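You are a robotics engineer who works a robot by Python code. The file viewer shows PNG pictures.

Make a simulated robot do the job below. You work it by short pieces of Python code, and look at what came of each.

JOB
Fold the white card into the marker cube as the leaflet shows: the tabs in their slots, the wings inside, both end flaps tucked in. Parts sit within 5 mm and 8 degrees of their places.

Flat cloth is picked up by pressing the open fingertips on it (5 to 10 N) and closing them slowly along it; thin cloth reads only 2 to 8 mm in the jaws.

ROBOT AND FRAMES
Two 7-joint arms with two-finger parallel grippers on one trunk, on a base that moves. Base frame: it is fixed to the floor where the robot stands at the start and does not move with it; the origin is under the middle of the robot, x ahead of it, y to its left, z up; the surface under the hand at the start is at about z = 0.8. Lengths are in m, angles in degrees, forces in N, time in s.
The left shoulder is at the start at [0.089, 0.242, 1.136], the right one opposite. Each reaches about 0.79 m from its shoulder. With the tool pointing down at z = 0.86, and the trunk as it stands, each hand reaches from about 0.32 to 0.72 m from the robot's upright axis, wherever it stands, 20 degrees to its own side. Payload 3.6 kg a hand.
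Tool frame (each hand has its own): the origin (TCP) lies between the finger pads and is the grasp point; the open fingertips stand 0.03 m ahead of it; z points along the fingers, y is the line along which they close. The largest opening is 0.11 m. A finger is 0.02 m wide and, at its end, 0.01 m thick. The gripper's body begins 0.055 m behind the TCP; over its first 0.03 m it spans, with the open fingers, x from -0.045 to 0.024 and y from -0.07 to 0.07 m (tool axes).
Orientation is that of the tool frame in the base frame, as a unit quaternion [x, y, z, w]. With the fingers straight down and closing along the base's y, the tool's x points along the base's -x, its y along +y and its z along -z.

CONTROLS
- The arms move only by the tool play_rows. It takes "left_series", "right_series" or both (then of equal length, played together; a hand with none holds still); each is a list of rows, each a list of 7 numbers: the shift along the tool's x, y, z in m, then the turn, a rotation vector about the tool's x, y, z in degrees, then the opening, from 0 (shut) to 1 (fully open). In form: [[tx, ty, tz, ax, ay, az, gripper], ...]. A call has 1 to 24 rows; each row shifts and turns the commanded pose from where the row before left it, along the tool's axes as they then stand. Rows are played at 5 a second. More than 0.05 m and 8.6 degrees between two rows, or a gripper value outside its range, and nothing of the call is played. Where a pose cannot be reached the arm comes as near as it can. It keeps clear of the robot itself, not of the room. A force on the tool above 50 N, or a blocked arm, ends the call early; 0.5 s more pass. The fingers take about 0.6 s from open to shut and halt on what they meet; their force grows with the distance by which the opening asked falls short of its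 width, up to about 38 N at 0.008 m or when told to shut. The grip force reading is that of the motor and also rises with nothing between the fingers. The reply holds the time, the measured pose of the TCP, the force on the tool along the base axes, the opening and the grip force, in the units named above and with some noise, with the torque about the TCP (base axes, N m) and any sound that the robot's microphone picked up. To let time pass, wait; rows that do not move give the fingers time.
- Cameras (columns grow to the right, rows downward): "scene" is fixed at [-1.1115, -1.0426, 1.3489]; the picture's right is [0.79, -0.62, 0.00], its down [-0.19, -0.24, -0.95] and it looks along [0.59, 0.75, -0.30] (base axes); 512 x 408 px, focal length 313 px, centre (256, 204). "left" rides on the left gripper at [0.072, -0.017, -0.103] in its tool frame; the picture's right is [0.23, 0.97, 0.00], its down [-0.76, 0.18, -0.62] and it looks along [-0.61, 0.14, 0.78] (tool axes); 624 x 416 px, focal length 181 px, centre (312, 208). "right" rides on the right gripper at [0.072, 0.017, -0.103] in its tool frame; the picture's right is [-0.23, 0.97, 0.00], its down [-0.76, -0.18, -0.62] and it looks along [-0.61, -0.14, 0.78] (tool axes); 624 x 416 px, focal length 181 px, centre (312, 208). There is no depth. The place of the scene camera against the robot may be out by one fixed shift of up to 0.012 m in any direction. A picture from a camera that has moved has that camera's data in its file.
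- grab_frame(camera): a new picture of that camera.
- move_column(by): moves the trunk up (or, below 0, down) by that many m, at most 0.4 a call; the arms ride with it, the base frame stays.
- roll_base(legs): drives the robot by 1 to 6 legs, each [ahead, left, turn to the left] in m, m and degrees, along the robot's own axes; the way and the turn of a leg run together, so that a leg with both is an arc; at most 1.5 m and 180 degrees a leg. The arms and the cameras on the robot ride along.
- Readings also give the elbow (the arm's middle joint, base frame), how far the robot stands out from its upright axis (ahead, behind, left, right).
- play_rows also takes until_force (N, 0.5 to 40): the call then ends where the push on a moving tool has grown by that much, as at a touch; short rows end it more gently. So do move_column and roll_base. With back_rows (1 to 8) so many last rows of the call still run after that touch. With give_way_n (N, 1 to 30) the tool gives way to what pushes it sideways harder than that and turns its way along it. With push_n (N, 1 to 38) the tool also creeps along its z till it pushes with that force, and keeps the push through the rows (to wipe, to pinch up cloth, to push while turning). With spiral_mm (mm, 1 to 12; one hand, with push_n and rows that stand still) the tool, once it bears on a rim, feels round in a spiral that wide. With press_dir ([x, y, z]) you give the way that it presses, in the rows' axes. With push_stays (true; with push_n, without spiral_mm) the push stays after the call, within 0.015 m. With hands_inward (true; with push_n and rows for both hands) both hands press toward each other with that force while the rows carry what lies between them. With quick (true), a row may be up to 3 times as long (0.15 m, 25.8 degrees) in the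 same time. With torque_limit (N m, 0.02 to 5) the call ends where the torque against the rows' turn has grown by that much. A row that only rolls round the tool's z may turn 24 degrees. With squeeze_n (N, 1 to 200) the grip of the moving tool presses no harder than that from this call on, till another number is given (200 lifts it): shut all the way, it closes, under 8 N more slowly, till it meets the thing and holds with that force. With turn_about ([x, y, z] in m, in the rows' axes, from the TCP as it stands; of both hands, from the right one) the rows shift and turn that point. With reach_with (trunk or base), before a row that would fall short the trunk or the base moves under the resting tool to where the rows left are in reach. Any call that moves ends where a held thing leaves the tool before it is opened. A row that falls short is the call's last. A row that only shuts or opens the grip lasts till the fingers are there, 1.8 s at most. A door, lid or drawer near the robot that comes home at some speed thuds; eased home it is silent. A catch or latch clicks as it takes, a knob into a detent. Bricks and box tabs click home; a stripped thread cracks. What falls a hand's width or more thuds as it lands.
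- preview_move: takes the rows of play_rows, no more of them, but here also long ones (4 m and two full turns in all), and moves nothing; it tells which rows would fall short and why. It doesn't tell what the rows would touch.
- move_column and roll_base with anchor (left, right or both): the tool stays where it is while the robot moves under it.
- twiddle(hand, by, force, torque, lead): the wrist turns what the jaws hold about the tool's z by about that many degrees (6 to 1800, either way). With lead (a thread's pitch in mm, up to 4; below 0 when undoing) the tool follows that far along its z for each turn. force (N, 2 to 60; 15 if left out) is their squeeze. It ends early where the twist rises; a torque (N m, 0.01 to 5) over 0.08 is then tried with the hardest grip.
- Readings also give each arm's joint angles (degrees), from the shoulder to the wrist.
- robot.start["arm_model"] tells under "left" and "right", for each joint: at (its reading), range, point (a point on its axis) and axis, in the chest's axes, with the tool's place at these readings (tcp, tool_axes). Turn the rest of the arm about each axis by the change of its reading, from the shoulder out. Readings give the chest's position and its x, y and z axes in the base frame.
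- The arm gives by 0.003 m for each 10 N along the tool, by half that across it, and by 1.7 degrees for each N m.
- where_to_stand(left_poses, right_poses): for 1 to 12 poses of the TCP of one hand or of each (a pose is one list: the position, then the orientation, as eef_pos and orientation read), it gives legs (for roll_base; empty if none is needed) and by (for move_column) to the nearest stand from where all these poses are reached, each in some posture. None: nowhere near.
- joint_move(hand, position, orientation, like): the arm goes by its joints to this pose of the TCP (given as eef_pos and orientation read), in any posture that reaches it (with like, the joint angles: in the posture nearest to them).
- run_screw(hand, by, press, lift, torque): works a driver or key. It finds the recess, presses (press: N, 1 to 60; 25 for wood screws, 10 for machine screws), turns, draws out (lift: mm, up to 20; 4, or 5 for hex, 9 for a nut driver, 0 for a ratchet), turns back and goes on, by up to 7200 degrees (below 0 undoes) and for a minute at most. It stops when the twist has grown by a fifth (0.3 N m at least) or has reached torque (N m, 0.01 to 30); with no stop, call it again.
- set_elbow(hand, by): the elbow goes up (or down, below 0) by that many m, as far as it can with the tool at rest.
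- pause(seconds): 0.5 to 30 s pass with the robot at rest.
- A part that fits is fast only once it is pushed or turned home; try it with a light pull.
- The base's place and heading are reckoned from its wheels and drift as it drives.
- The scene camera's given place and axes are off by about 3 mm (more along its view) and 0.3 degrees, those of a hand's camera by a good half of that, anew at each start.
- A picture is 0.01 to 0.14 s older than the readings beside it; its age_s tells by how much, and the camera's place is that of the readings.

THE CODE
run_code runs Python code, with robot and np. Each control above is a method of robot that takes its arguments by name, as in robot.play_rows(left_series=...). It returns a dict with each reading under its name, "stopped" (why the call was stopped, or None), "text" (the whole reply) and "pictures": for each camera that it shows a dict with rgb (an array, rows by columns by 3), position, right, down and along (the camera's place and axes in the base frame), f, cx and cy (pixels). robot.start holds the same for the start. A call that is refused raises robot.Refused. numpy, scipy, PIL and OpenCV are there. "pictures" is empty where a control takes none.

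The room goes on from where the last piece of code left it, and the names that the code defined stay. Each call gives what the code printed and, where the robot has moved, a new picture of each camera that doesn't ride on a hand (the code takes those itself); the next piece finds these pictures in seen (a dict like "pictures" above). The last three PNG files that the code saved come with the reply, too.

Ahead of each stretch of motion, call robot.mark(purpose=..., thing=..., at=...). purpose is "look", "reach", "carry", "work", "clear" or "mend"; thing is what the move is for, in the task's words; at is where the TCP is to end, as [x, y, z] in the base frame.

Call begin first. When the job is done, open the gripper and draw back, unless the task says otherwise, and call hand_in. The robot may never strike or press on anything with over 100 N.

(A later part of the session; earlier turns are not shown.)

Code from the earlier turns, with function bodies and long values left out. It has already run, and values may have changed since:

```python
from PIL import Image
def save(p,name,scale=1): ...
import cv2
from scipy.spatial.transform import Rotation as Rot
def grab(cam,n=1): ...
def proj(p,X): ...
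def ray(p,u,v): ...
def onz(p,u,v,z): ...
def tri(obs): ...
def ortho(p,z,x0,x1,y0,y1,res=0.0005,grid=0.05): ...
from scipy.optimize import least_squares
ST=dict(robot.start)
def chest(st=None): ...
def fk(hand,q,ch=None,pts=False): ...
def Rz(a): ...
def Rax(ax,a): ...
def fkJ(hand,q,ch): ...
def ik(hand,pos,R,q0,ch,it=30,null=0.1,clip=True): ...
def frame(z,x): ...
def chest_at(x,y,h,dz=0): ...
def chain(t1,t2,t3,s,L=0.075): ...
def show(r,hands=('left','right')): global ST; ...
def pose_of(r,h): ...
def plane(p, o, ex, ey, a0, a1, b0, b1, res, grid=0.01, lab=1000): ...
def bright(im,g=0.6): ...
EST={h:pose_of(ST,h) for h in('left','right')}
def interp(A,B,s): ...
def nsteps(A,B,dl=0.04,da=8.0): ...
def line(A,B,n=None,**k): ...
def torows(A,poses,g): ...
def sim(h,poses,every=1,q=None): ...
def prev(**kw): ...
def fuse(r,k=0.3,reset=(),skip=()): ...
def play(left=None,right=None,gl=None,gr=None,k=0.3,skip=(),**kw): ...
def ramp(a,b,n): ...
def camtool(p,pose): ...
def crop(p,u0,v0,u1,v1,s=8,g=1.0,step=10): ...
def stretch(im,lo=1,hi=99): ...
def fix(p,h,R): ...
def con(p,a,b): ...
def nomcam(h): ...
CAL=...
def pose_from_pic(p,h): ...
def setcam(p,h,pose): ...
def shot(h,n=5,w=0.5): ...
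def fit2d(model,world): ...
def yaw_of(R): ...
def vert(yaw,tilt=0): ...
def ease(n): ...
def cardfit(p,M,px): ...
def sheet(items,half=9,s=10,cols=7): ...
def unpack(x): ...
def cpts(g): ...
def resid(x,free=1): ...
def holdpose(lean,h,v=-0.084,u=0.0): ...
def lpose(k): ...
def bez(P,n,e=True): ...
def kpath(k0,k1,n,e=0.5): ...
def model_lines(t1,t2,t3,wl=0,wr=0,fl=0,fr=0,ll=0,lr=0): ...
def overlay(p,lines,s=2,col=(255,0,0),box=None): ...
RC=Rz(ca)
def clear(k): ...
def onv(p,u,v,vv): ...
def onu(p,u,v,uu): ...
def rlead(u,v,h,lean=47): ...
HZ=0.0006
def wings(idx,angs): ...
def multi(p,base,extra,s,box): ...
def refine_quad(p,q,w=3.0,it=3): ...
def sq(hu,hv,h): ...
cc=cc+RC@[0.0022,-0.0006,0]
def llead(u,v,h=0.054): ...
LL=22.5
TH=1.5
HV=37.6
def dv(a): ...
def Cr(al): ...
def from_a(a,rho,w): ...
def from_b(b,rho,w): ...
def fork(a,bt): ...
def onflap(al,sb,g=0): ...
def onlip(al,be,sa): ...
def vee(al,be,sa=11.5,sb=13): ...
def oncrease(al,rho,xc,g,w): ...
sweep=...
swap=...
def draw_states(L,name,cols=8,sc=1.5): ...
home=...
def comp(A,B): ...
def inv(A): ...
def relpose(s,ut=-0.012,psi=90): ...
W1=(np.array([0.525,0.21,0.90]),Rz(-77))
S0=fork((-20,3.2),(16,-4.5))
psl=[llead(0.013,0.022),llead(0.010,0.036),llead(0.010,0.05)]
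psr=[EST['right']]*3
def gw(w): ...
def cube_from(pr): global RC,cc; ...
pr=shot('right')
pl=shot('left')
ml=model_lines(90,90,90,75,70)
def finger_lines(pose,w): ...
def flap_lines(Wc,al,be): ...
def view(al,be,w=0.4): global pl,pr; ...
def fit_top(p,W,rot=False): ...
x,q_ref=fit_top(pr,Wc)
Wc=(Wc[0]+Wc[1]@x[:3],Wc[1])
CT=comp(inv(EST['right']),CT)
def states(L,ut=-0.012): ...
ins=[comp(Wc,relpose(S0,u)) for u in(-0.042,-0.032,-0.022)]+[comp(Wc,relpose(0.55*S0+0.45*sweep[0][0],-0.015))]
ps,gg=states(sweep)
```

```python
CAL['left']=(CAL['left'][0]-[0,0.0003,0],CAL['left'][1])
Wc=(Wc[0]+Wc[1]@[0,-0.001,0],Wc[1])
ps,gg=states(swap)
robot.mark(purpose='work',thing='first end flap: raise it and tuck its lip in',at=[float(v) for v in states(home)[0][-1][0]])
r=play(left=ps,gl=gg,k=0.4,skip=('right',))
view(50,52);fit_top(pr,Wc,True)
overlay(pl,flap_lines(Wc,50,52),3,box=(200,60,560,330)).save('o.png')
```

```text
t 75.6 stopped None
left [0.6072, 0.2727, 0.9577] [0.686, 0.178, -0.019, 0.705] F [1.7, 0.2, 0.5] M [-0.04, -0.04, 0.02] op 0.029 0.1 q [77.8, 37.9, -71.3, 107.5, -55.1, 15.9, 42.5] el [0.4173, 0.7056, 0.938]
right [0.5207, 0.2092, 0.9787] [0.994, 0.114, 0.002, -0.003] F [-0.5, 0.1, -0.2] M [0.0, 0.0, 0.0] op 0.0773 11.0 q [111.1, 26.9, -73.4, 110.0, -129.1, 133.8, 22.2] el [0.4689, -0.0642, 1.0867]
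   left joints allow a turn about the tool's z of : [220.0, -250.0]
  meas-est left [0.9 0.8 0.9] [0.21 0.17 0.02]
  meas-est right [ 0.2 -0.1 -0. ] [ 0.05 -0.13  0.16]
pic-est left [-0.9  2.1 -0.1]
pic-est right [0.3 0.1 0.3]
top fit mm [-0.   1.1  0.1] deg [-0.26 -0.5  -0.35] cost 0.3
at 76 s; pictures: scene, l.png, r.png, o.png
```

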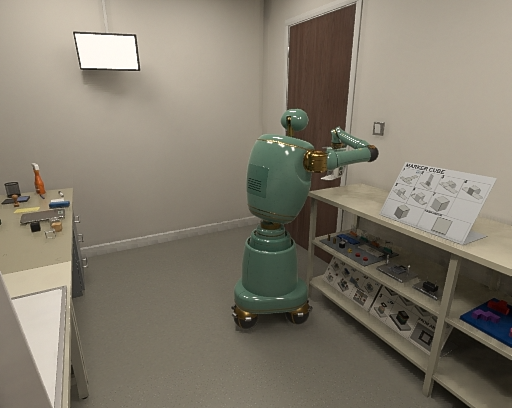

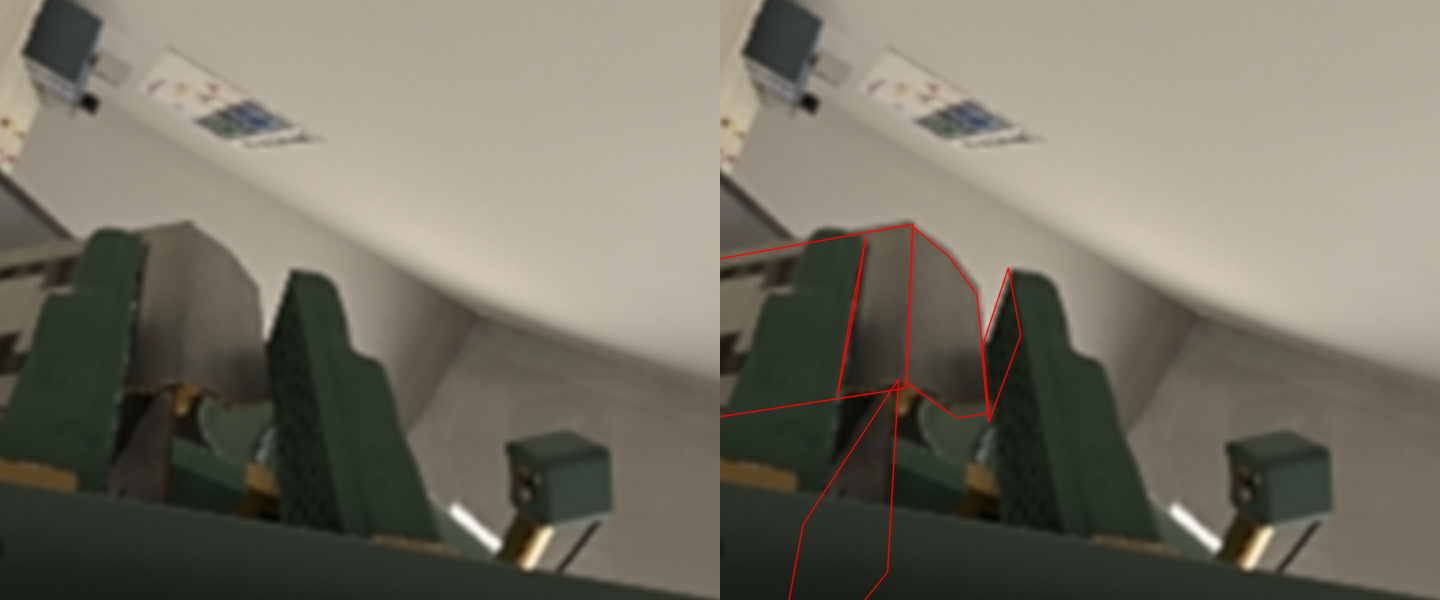

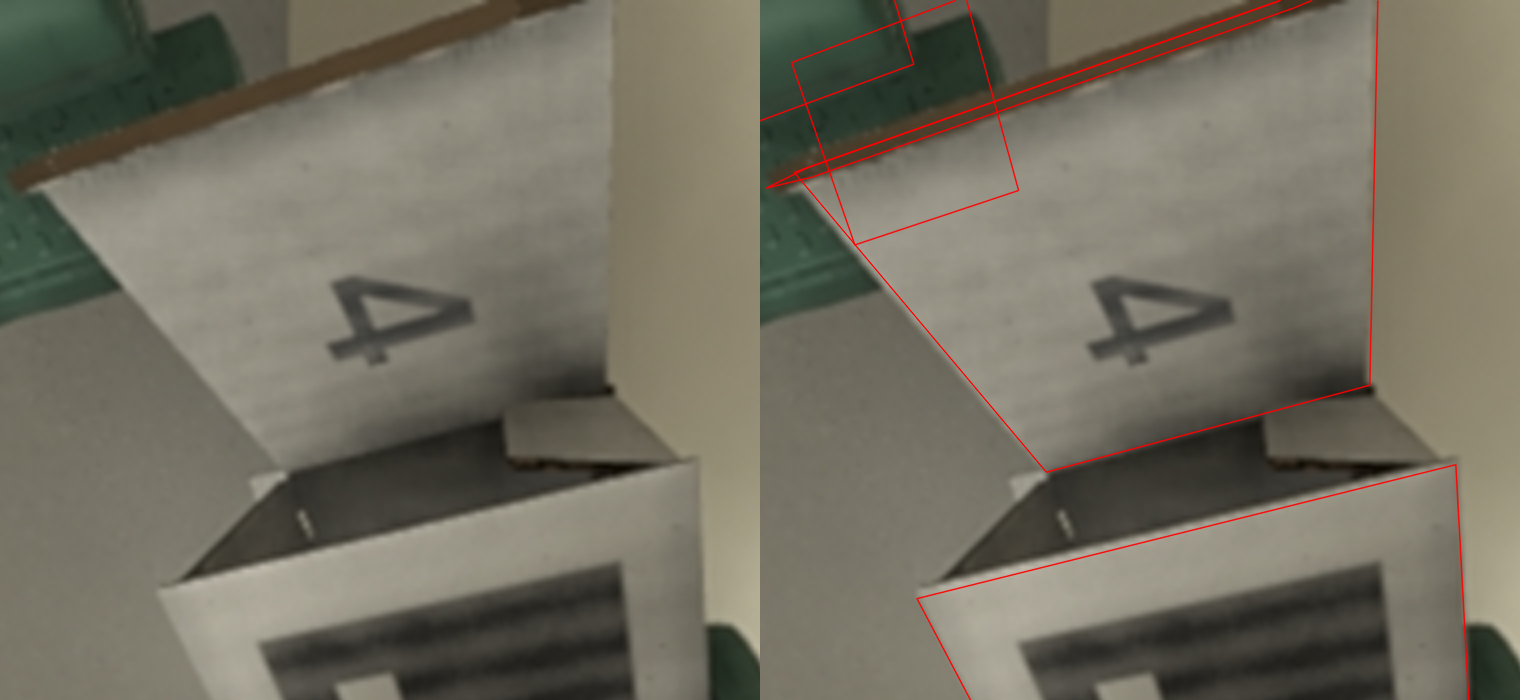

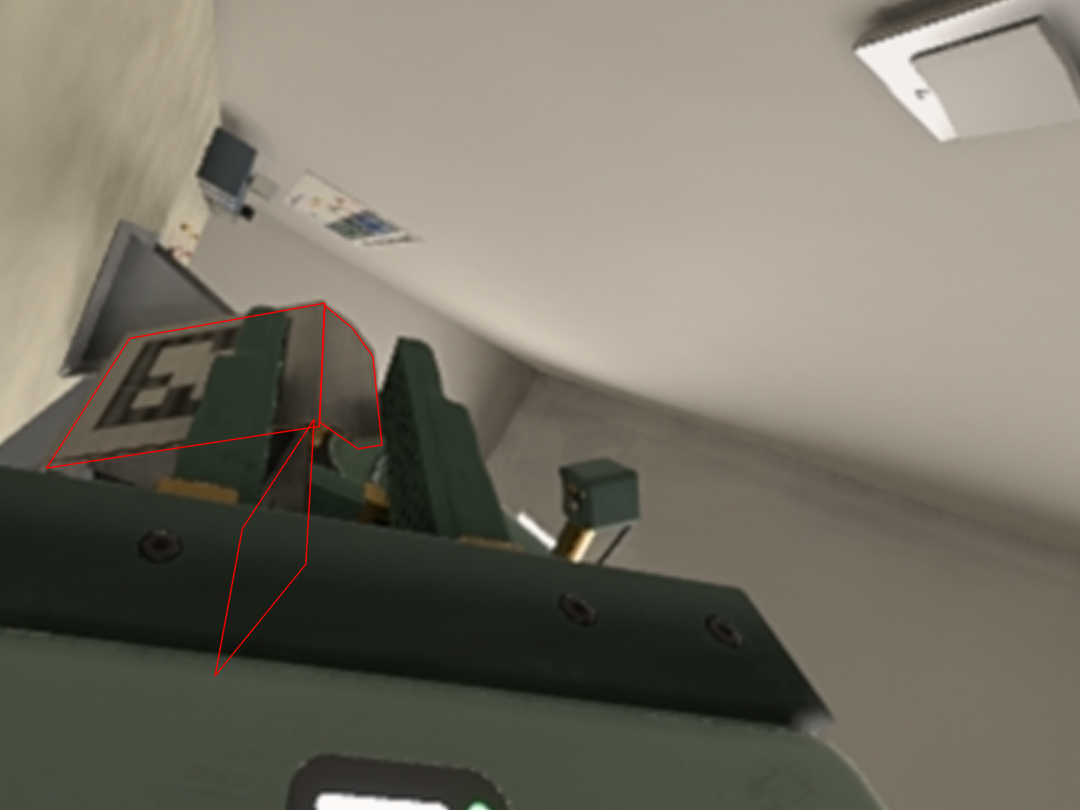

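```python
from scipy.optimize import brentq
def veew(al,be,w,sa=11.5):
    sb=brentq(lambda s:np.linalg.norm(onflap(al,s)-onlip(al,be,sa))-w,3,40);return vee(al,be,sa,sb)
bend=[(veew(al,be,w,sa),al,be) for al,be,w,sa in((50,54,24,12),(50.5,66,24,12),(52,78,20.6,12),(54,90,20.6,11.8),(57,100,17.2,11.5),(61,107,17.2,11.5),(65,107,17.2,11.5))]
print([s[0].round(1).tolist() for s in bend])
ps,gg=states(bend)
rows=np.array(torows(EST['left'],ps,gg));print(np.linalg.norm(rows[:,3:6],axis=1))
if np.linalg.norm(rows[:,3:6],axis=1).max()<8.6:
    r=play(left=ps,gl=gg,k=0.2,skip=('right',))
    view(65,107);fit_top(pr,Wc,True)
```

```text
[[89.8, 53.9, -104.5, 24.0], [87.9, 54.3, -99.9, 24.0], [86.2, 57.6, -89.1, 20.6], [82.6, 57.8, -85.8, 20.6], [79.4, 61.8, -73.5, 17.2], [74.4, 63.1, -70.2, 17.2], [69.9, 65.5, -66.2, 17.2]]
[ 1.5353  4.6092 10.7697  3.3492 12.3218  3.2375  4.    ]
at 76 s; pictures: none, as the robot has not moved
```

```python
def veer(al,be,w,rho):
    A=np.stack([-dv(al),-dv(al+be)],1);sb,sa=np.linalg.solve(A,w*dv(rho)-TH*(dv(al-90)-dv(al+be-90)));return vee(al,be,sa,sb),sa,sb
bend=[]
for al,be,w,rho in((50,54,24,-104.5),(50.5,66,24,-98.5),(52,78,20.6,-90.7),(54,90,20.6,-83.5),(57,100,17.2,-75.5),(61,107,17.2,-70.2),(65,107,17.2,-66.2)):
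    s,sa,sb=veer(al,be,w,rho);bend.append((s,al,be));print(round(sa,1),round(sb,1))
ps,gg=states(bend)
r=play(left=ps,gl=gg,k=0.2,skip=('right',))
view(65,107);fit_top(pr,Wc,True)
```

```text
12.0 13.4
12.6 14.1
11.5 12.5
12.4 13.7
11.1 12.1
11.5 13.3
11.5 13.3
t 77.5 stopped None
left [0.5845, 0.2667, 0.9667] [0.703, -0.068, 0.226, 0.671] F [1.0, 0.4, 1.8] M [-0.04, 0.03, 0.02] op 0.0171 0.5 q [77.2, 38.7, -70.8, 112.9, -70.6, 13.1, 19.5] el [0.4145, 0.7105, 0.936]
right [0.5207, 0.2092, 0.9781] [0.993, 0.114, 0.0, -0.001] F [-1.5, -0.9, -1.7] M [-0.04, 0.1, 0.01] op 0.0773 10.4 q [111.1, 26.8, -73.6, 109.9, -129.1, 133.9, 22.1] el [0.4689, -0.0642, 1.0867]
   left joints allow a turn about the tool's z of : [190.0, -290.0]
  meas-est left [-1.3 -0.5  0.6] [-0.11 -0.34  0.1 ]
  meas-est right [ 0.2 -0.1 -0.6] [-0.2   0.07  0.17]
pic-est left [-1.2  2.   0.8]
pic-est right [-0.4  0.2  1.2]
top fit mm [-0.   1.2  0.1] deg [-0.59 -0.37 -0.35] cost 0.2
at 77 s; pictures: scene, l.png, r.png
```

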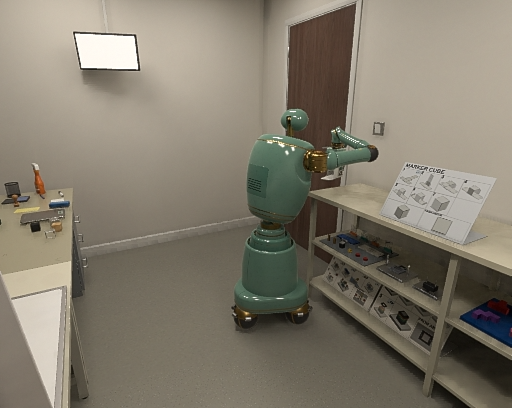

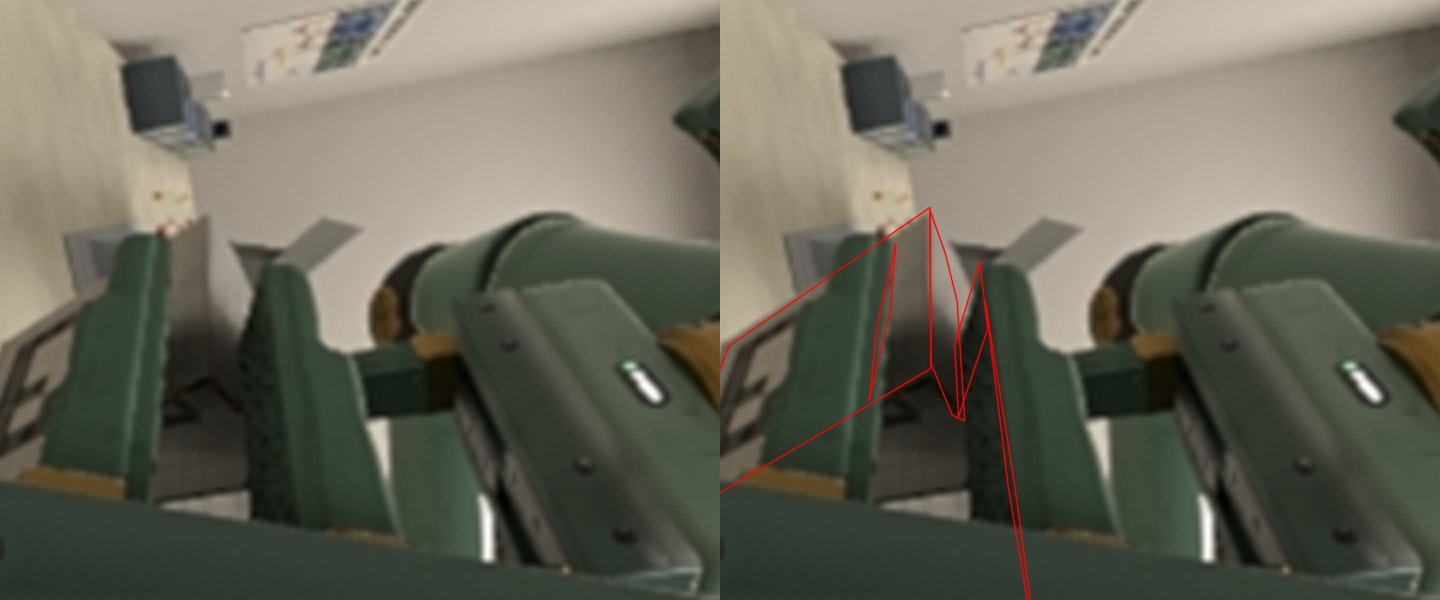

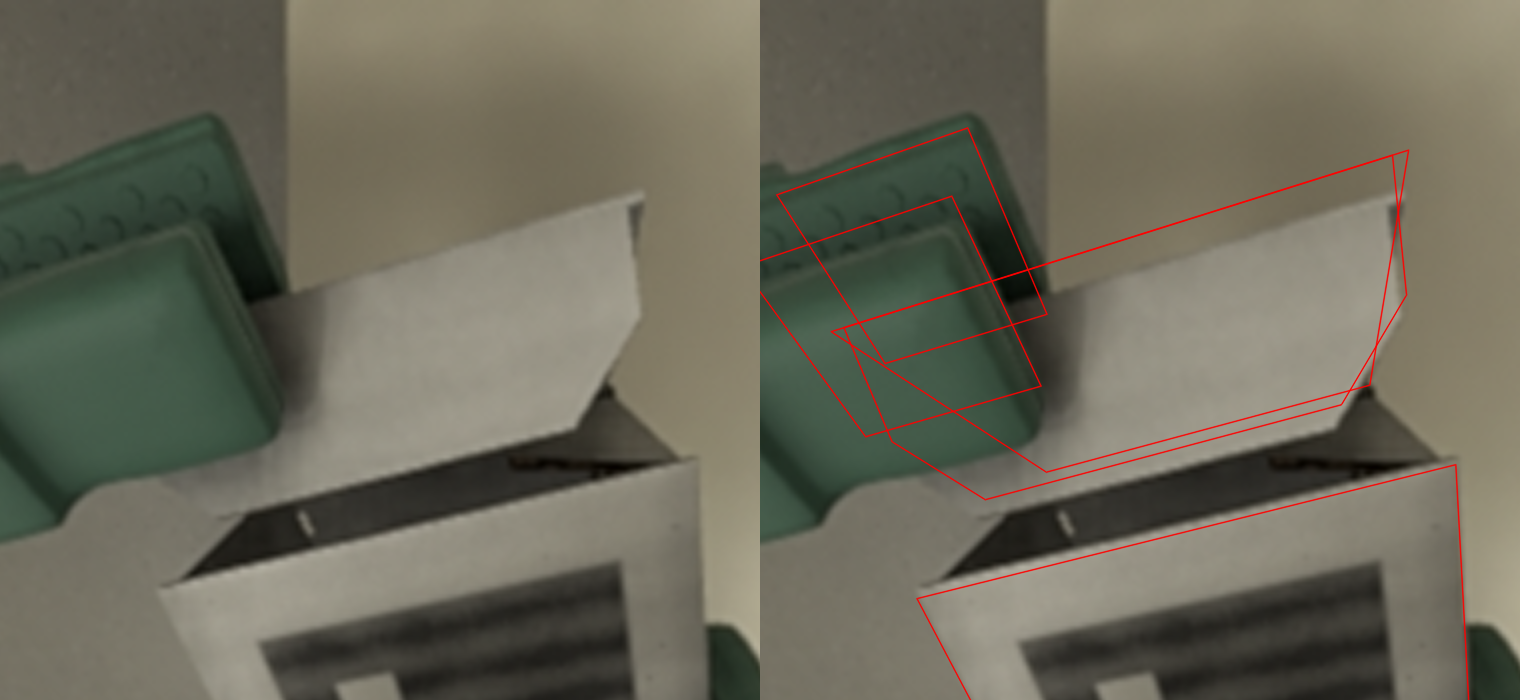

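```python
def lip_pt(W,al,be,u,s,t=TH):
    x=Cr(al)+s*dv(al+be)+t*dv(al+be-90);return W[0]+W[1]@np.r_[u,x]/1000
def flap_corner(W,al,u,t=TH):
    x=Cr(al)+t*dv(al-90);return W[0]+W[1]@np.r_[u,x]/1000
Wr=(Wc[0]+Wc[1]@[0,0.0008,0],Wc[1]@Rz(-0.3))
obs=[(643,192),(640,316),(576,428),(218,519)];obs=np.array(obs)/4+[190,0]
def f(x): return (proj(pr,[flap_corner(Wr,x[0],36.3),lip_pt(Wr,x[0],x[1],34.5,13),lip_pt(Wr,x[0],x[1],25,x[2]),lip_pt(Wr,x[0],x[1],-25,x[2])])-obs).ravel()
for be in(85,90,95,100,105,110):
    s=least_squares(lambda y:f([y[0],be,y[1]]),[68,22]);print(be,s.x.round(1),s.fun.round(1))
pl_=setcam(grab('left',12),'left',EST['left'])
im=crop(con(pl_,0,200),290,150,350,230,12,0.6);im2=im.copy()
for be,col in((85,(255,0,0)),(95,(0,255,0)),(105,(0,128,255))):
    l=np.array([lip_pt(Wc,68.3,be,u,s) for u,s in((-34.5,0),(-34.5,13),(-25,22),(25,22),(34.5,13),(34.5,0))])
    cv2.polylines(im2,[np.round((proj(pl_,l)-[290,150])*12).astype(np.int32)],True,col,1,cv2.LINE_AA)
Image.fromarray(np.hstack([im,im2])).save('o.png')
```

```text
85 [69.3 21.6] [ 3.3 -2.4  5.3  1.8  4.  -0.9 -2.8  1. ]
90 [69.1 21.3] [ 3.2 -3.1  4.9  2.4  3.7 -0.8 -1.5  0.7]
95 [68.9 21.1] [ 3.1 -3.6  4.6  2.9  3.4 -0.7 -0.2  0.3]
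100 [68.8 21. ] [ 3.1 -4.   4.2  3.4  3.1 -0.7  1.1 -0.1]
105 [68.7 21. ] [ 3.1 -4.2  3.8  3.8  2.8 -0.8  2.2 -0.4]
110 [68.7 21. ] [ 3.  -4.3  3.5  4.   2.5 -0.8  3.4 -0.9]
at 77 s; pictures: o.png
```

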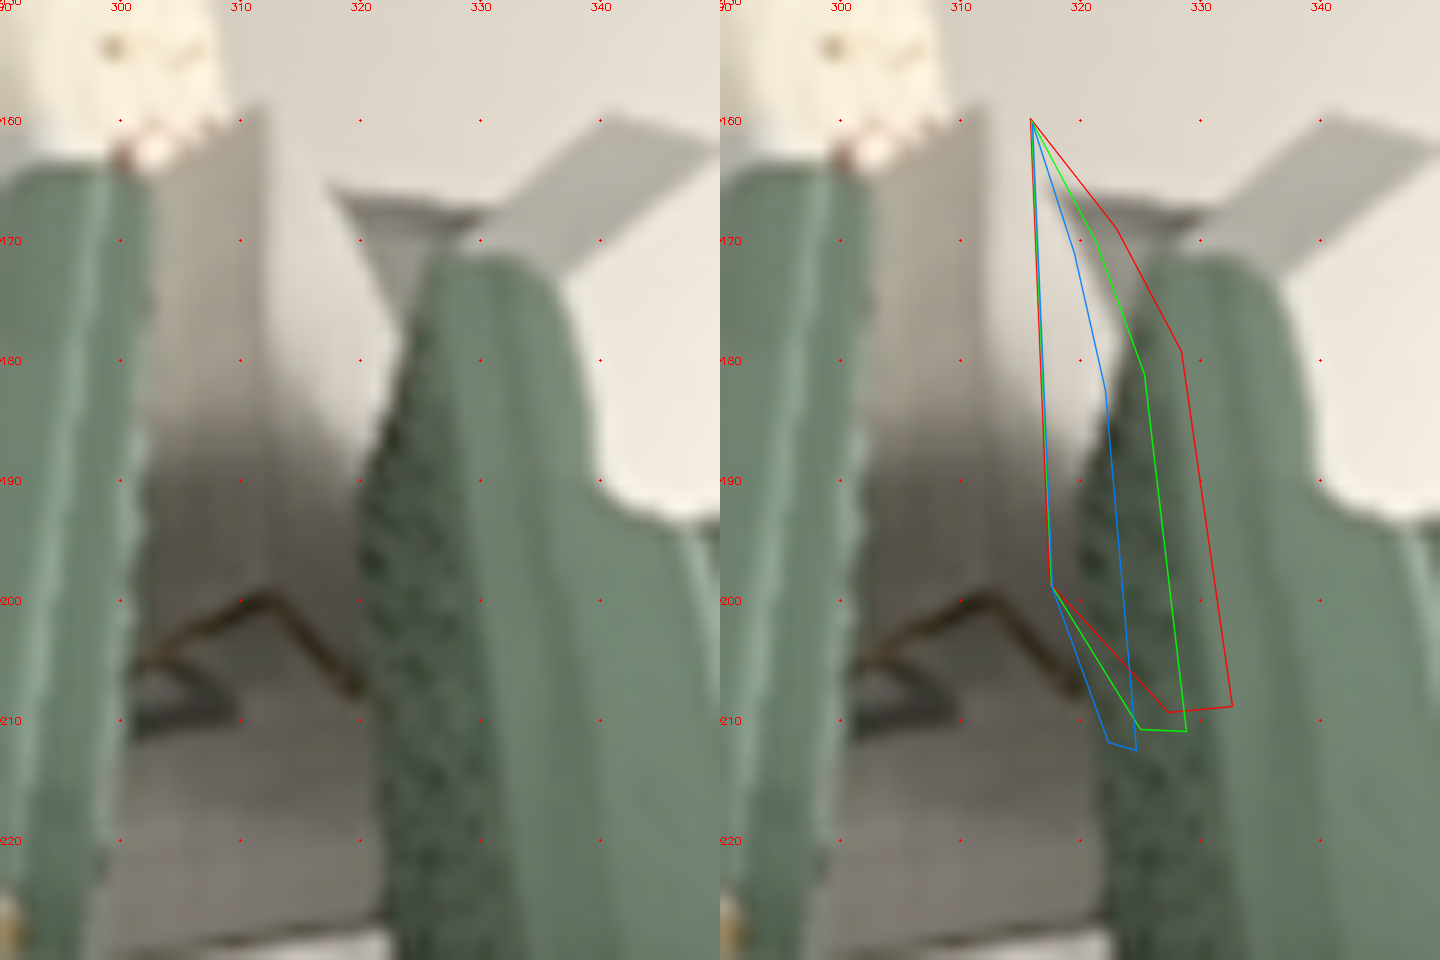

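```python
X,res=tri([(pr,350.75,48),(pl_,312,158.7)]);print('crease far',Wc[1].T@(X-Wc[0])*1000,res)
X,res=tri([(pr,350,79),(pl_,318,166)]);print('chamfer far',Wc[1].T@(X-Wc[0])*1000,res)
X,res=tri([(pr,334,107),(pl_,323.5,178)]);print('tip far',Wc[1].T@(X-Wc[0])*1000,res)
def side(p,u): 
    q=con(p,0,200);q['rgb']=bright(q['rgb'],0.6)
    return plane(q,Wc[0]+Wc[1]@[u,0,0],Wc[1][:,1],-Wc[1][:,2],-0.01,0.1,-0.1,0.02,0.00016)
Image.fromarray(side(pl_,-0.036)).save('o.png')
overlay(pl_,flap_lines(Wc,68.5,90),5,box=(200,130,420,280)).save('l.png')
```

```text
crease far [35.8447 65.8145 65.4153] [array([ 0.5, -2.3]), array([0.1, 0.8])]
chamfer far [34.151  55.8287 70.355 ] [array([ 1.5, -5.5]), array([0.4, 2.1])]
tip far [24.5032 46.242  74.5066] [array([ 1.2, -4.1]), array([0.5, 1.7])]
at 77 s; pictures: o.png, l.png
```

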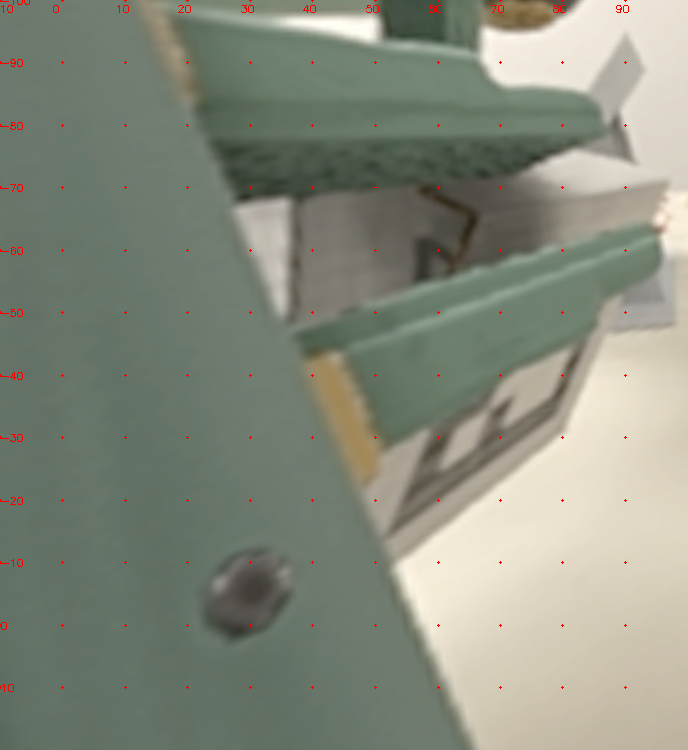

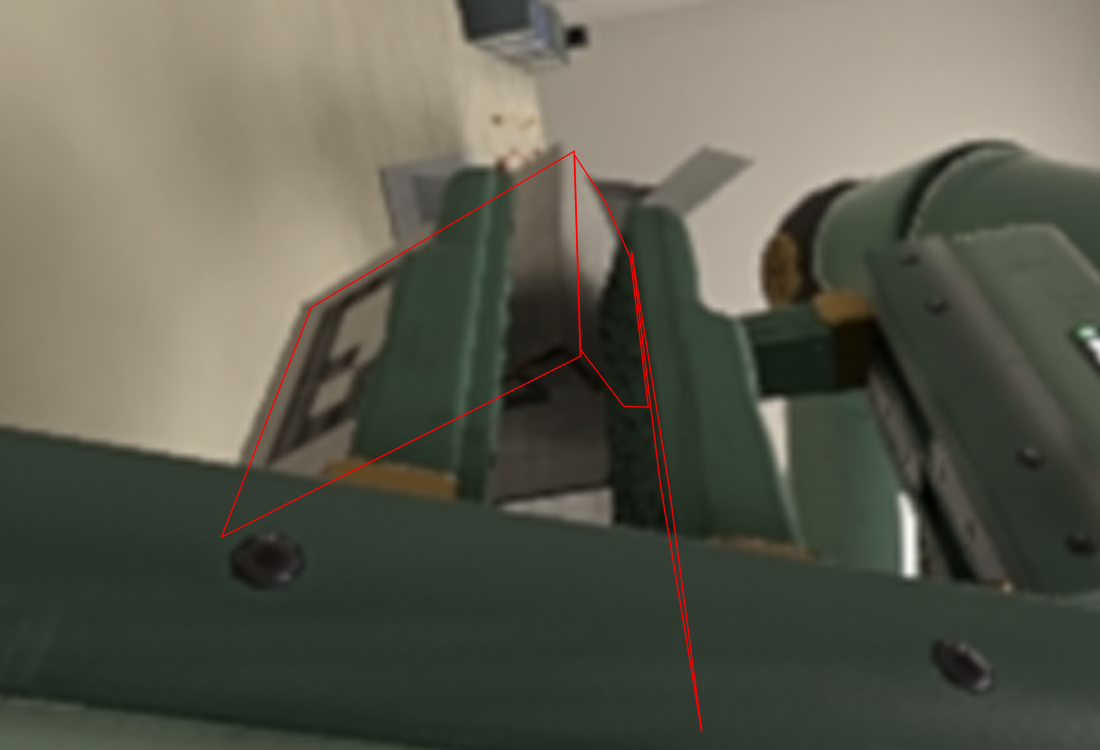

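```python
Wc=(Wc[0]+Wc[1]@[0,0,-0.0022],Wc[1])
def shifted(s,d,al): return np.r_[s[:2]-d*dv(al),s[2:]]
s=shifted(veew(66,107,17.2),1.3,66)
T=comp(Wc,relpose(s))
r=play(left=line(EST['left'],T,2),k=0.0,skip=('right',))
view(68,105)
pl_=setcam(grab('left',12),'left',EST['left'])
def side(p,u,box=(0.025,0.085,-0.09,-0.045),res=0.00007): 
    q=con(p,0,200);q['rgb']=bright(q['rgb'],0.6)
    return plane(q,Wc[0]+Wc[1]@[u,0,0],Wc[1][:,1],-Wc[1][:,2],*box,res,grid=0.005)
Image.fromarray(side(pl_,-0.0355)).save('o.png');fit_top(pr,Wc,True)
```

```text
t 78.0 stopped None
left [0.5847, 0.2676, 0.9639] [0.702, -0.072, 0.23, 0.67] F [0.9, 1.1, 1.8] M [-0.04, 0.02, 0.02] op 0.0172 0.7 q [76.3, 38.5, -70.2, 112.7, -70.6, 13.3, 18.1] el [0.4107, 0.7112, 0.9307]
right [0.5207, 0.2093, 0.9781] [0.993, 0.114, -0.001, -0.001] F [-1.3, -0.5, -1.9] M [-0.08, 0.12, 0.04] op 0.0774 10.2 q [111.1, 26.8, -73.6, 109.9, -129.0, 133.9, 22.1] el [0.4689, -0.0642, 1.0867]
   left joints allow a turn about the tool's z of : [190.0, -290.0]
  meas-est left [0.5 0.8 0.7] [-0.25 -0.06  0.11]
  meas-est right [ 0.2  0.  -0.6] [-0.21  0.18  0.17]
pic-est left [0.4 2.1 1. ]
pic-est right [-0.5  0.2  0.9]
top fit mm [-0.1  1.1  2. ] deg [-0.83 -0.28 -0.36] cost 4.7
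at 78 s; pictures: scene, l.png, r.png, o.png
```

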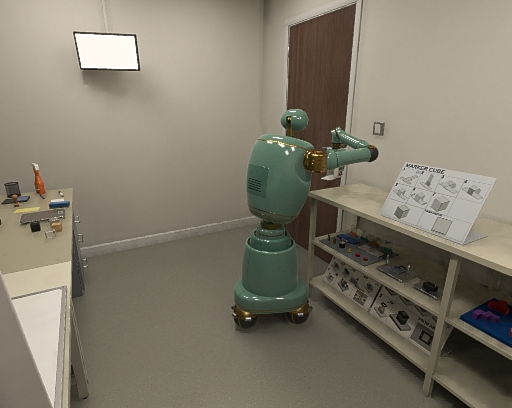

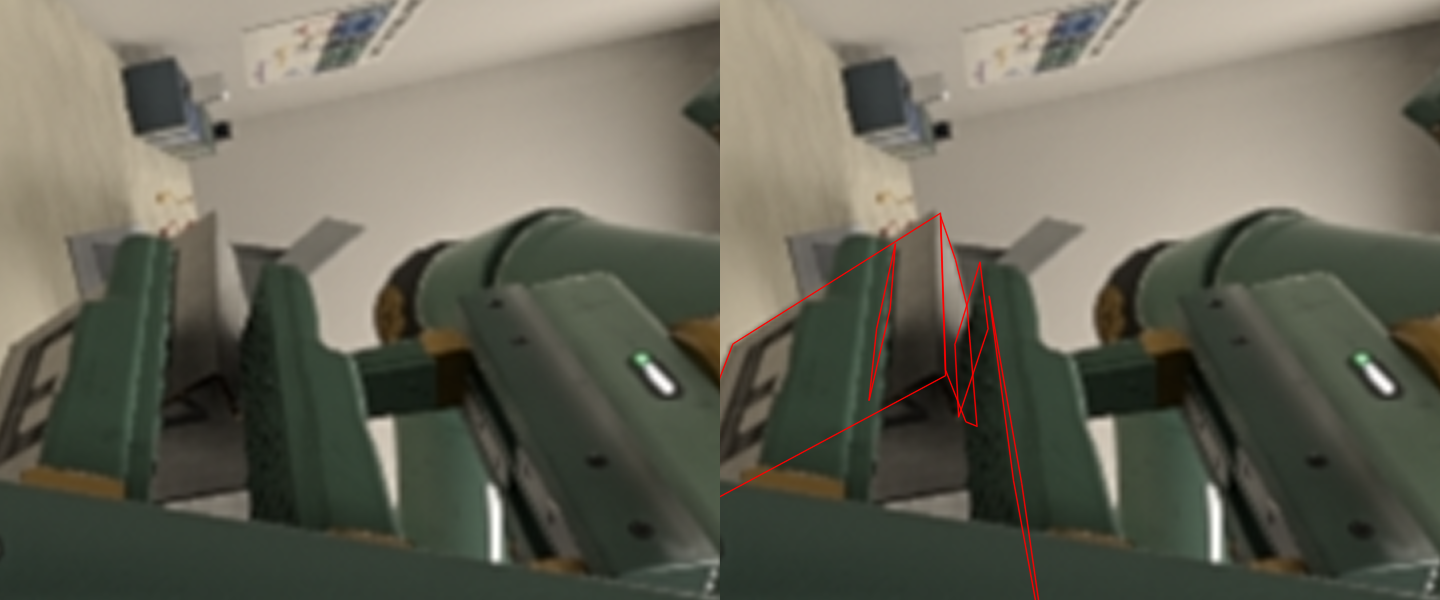

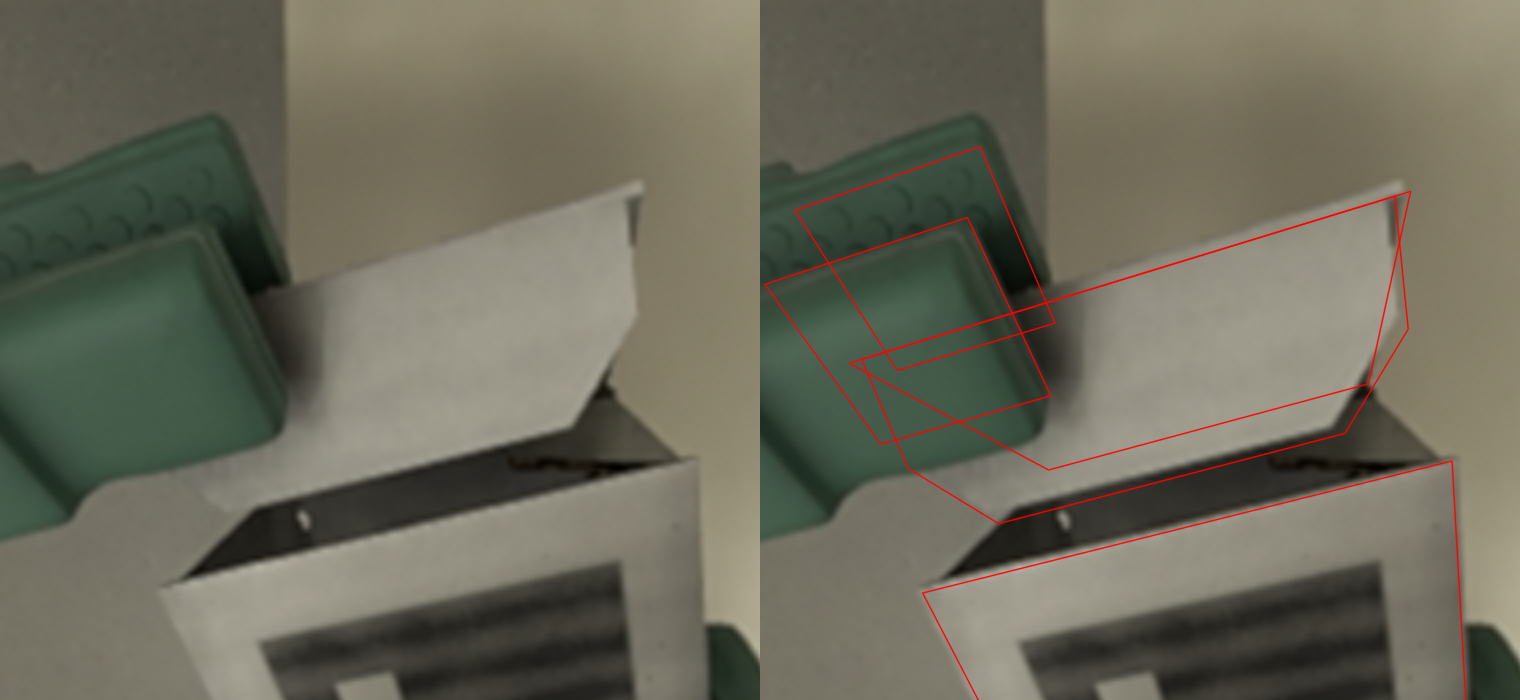

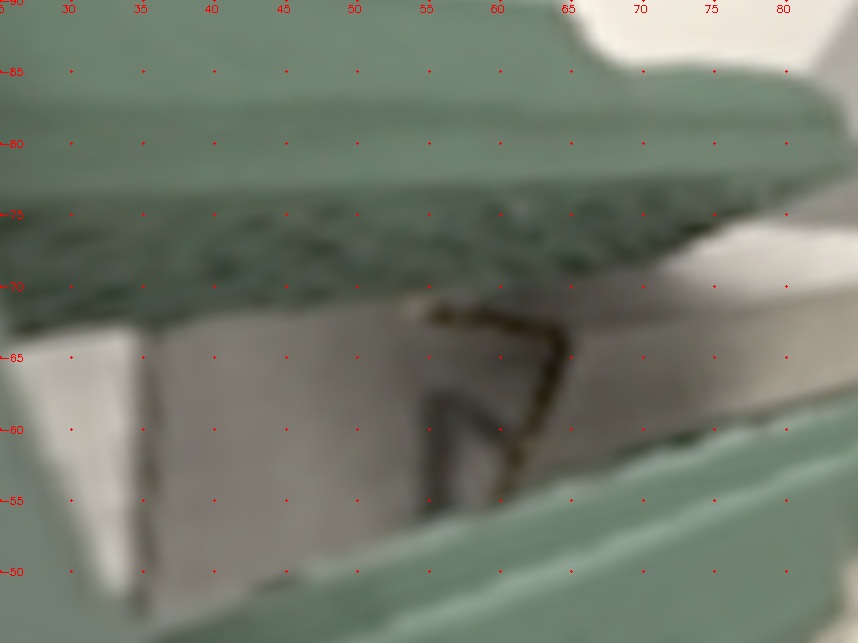

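```python
tuck=[(shifted(veew(al,107,17.2),d,al),al,107) for al,d in((69,1.5),(72.5,1.6),(75,1.6))]
ps,gg=states(tuck)
r=play(left=ps,k=0.0,skip=('right',))
view(77,103)
pl_=setcam(grab('left',12),'left',EST['left'])
Image.fromarray(side(pl_,-0.034)).save('o.png');fit_top(pr,Wc,True)
```

```text
t 79.1 stopped None
left [0.5748, 0.264, 0.9656] [0.693, -0.127, 0.281, 0.651] F [-0.1, -0.1, 1.4] M [-0.07, 0.01, -0.05] op 0.0172 0.7 q [77.8, 39.3, -72.5, 115.1, -75.0, 10.6, 15.7] el [0.4137, 0.7135, 0.9348]
right [0.5209, 0.2093, 0.9782] [0.994, 0.113, 0.0, -0.001] F [0.2, -0.7, -3.0] M [-0.13, 0.11, 0.01] op 0.0774 10.8 q [111.1, 26.8, -73.6, 109.9, -129.1, 133.9, 22.1] el [0.4689, -0.0642, 1.0867]
   left joints allow a turn about the tool's z of : [190.0, -300.0]
  meas-est left [ 1.  -0.4 -1.3] [-0.41 -0.02 -0.02]
  meas-est right [ 0.4  0.  -0.5] [-0.2   0.07  0.04]
pic-est left [-0.2  1.4 -0.6]
pic-est right [-0.3  0.2  1. ]
top fit mm [-0.1  1.1  1.9] deg [-1.01 -0.34 -0.34] cost 4.7
at 79 s; pictures: scene, l.png, r.png, o.png
```

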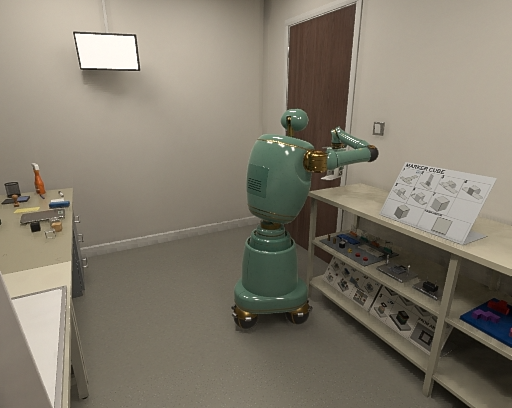

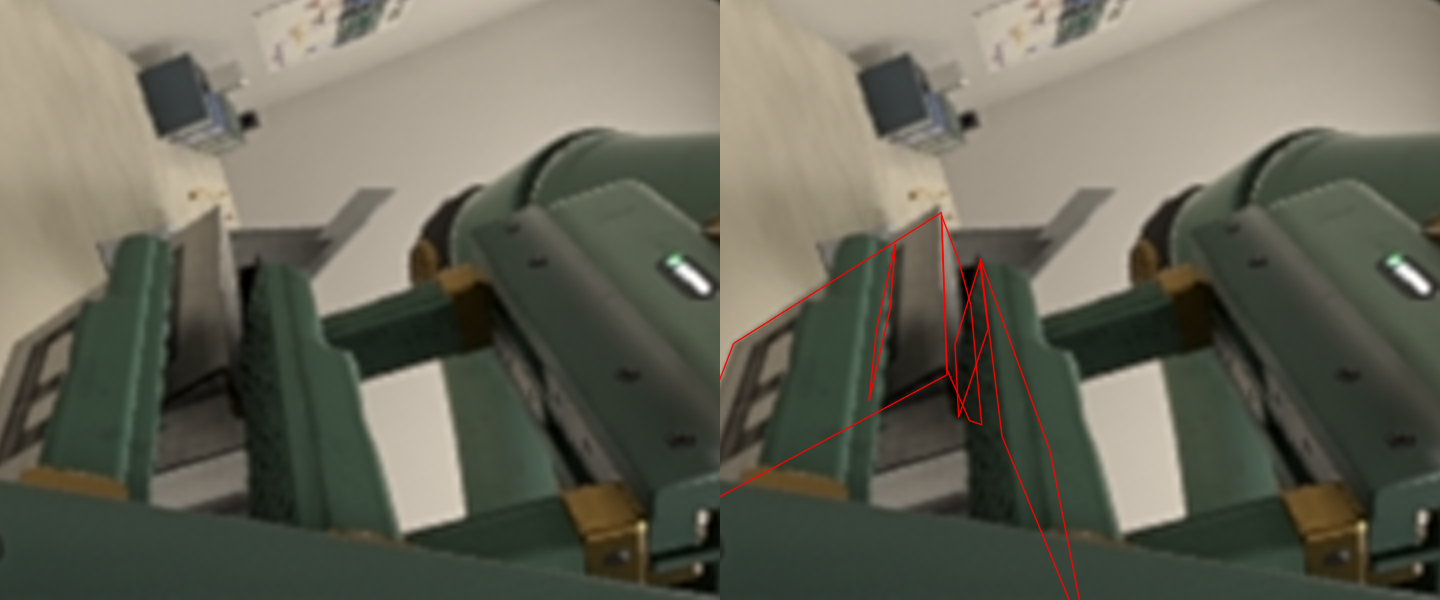

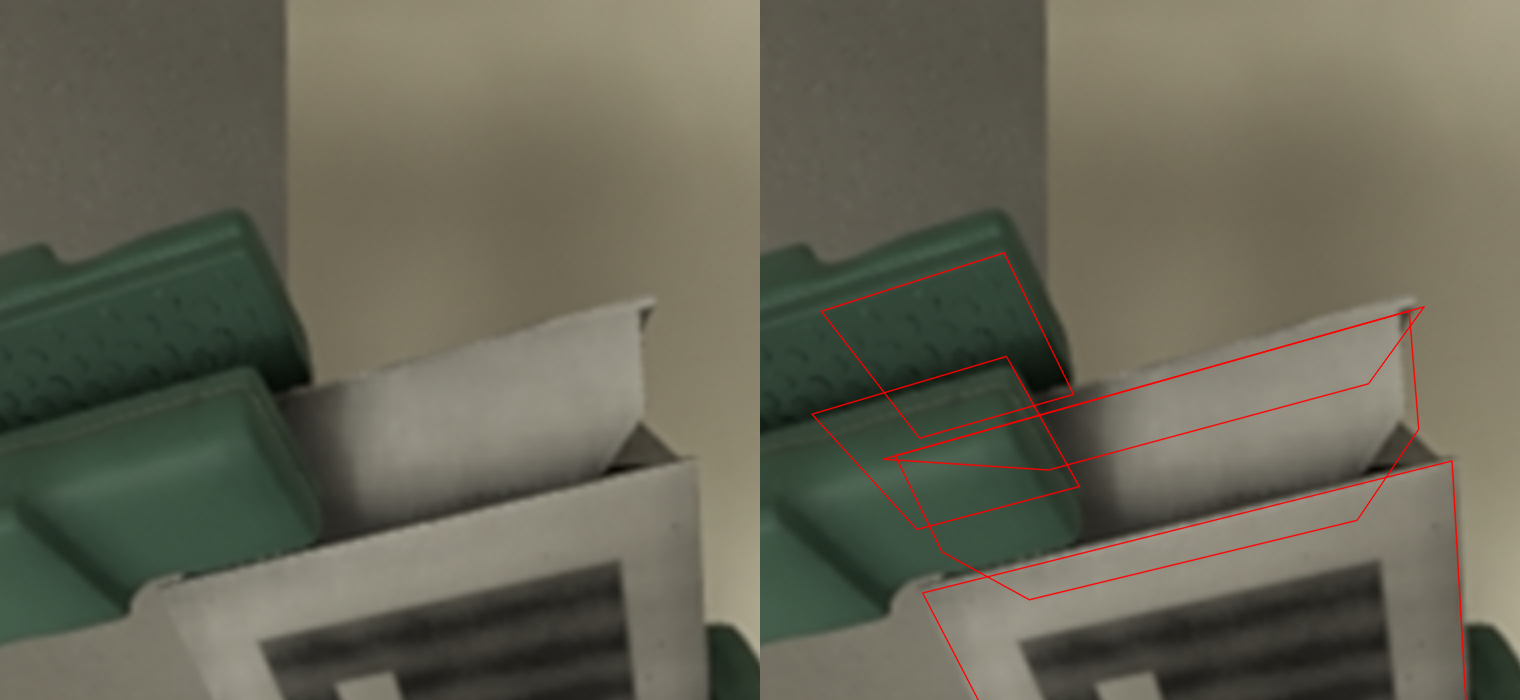

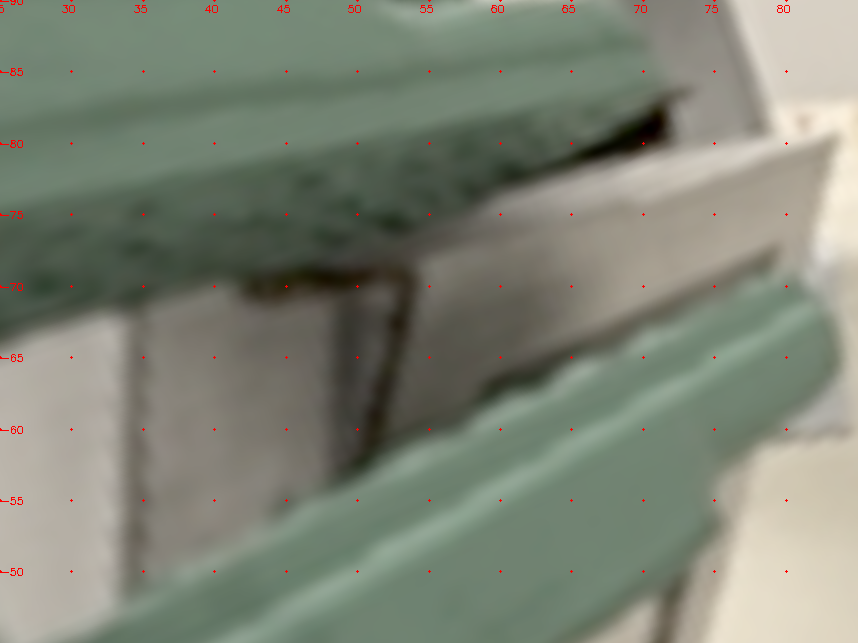

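```python
home=[(from_b(onflap(al,sb),rho,w),al,be) for al,sb,rho,w,be in((76.2,14.5,-60,21.5,98),(78.5,14,-65,26,97),(81.5,13.5,-69,26,96),(84.5,13.5,-70,26,94),(86.5,13.5,-70,26,93))]
ps,gg=states(home)
r=play(left=ps,gl=gg,k=0.0,skip=('right',))
last=[(from_b(onflap(al,13.5),-70,26),al,90) for al in np.arange(87.4,92.5,0.85)]
ps,gg=states(last)
r=play(left=ps,gl=gg,k=0.0,skip=('right',),until_force=3.5)
print('left in cube',comp(inv(Wc),EST['left'])[0]*1000,[s[0][:2].round(1).tolist() for s in last])
view(90,90)
pl_=setcam(grab('left',12),'left',EST['left'])
Image.fromarray(side(pl_,-0.035)).save('o.png');fit_top(pr,Wc,True)
```

```text
t 80.4 stopped None
left [0.5709, 0.2652, 0.97] [0.706, -0.041, 0.207, 0.676] F [12.5, 3.6, -4.4] M [0.15, -0.23, 0.31] op 0.0275 4.6 q [86.4, 41.3, -82.3, 117.1, -71.5, 2.6, 33.8] el [0.4214, 0.7205, 0.971]
right [0.5165, 0.2081, 0.9809] [0.993, 0.117, -0.004, -0.004] F [-12.7, -4.2, 4.1] M [0.0, 0.17, 0.23] op 0.0777 11.1 q [111.2, 27.0, -73.3, 110.4, -128.5, 134.2, 21.9] el [0.4654, -0.0653, 1.088]
   left joints allow a turn about the tool's z of : [300.0, -360.0]
  meas-est left [ 6.8  3.  -3.4] [ 0.05 -0.32  0.72]
  meas-est right [-4.  -1.2  2.2] [0.09 0.56 0.51]
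t 81.9 stopped None
left [0.5658, 0.2657, 0.9704] [0.707, -0.041, 0.208, 0.674] F [14.4, 4.6, -4.8] M [0.15, -0.22, 0.37] op 0.0275 5.0 q [88.9, 41.7, -85.4, 117.9, -70.7, 0.0, 35.3] el [0.4214, 0.7188, 0.9767]
right [0.5163, 0.2082, 0.9813] [0.993, 0.118, -0.004, -0.004] F [-14.3, -3.6, 4.0] M [0.03, 0.13, 0.25] op 0.0781 12.1 q [111.3, 27.0, -73.3, 110.4, -128.5, 134.2, 21.9] el [0.4632, -0.0654, 1.0859]
   left joints allow a turn about the tool's z of : [300.0, -360.0]
  meas-est left [ 6.9  4.7 -3.2] [ 0.29 -0.38  0.85]
  meas-est right [-4.2 -1.1  2.6] [0.09 0.56 0.63]
left in cube [-42.      42.3339  75.2547] [[46.8, 75.1], [45.9, 75.2], [45.0, 75.2], [44.1, 75.2], [43.2, 75.3], [42.3, 75.3]]
pic-est left [ 6.7  6.6 -1.6]
pic-est right [-2.7  0.9  2.5]
top fit mm [-0.4 -0.8 -0.4] deg [ 8.87  2.26 -0.39] cost 142.9
at 82 s; pictures: scene, l.png, r.png, o.png
```

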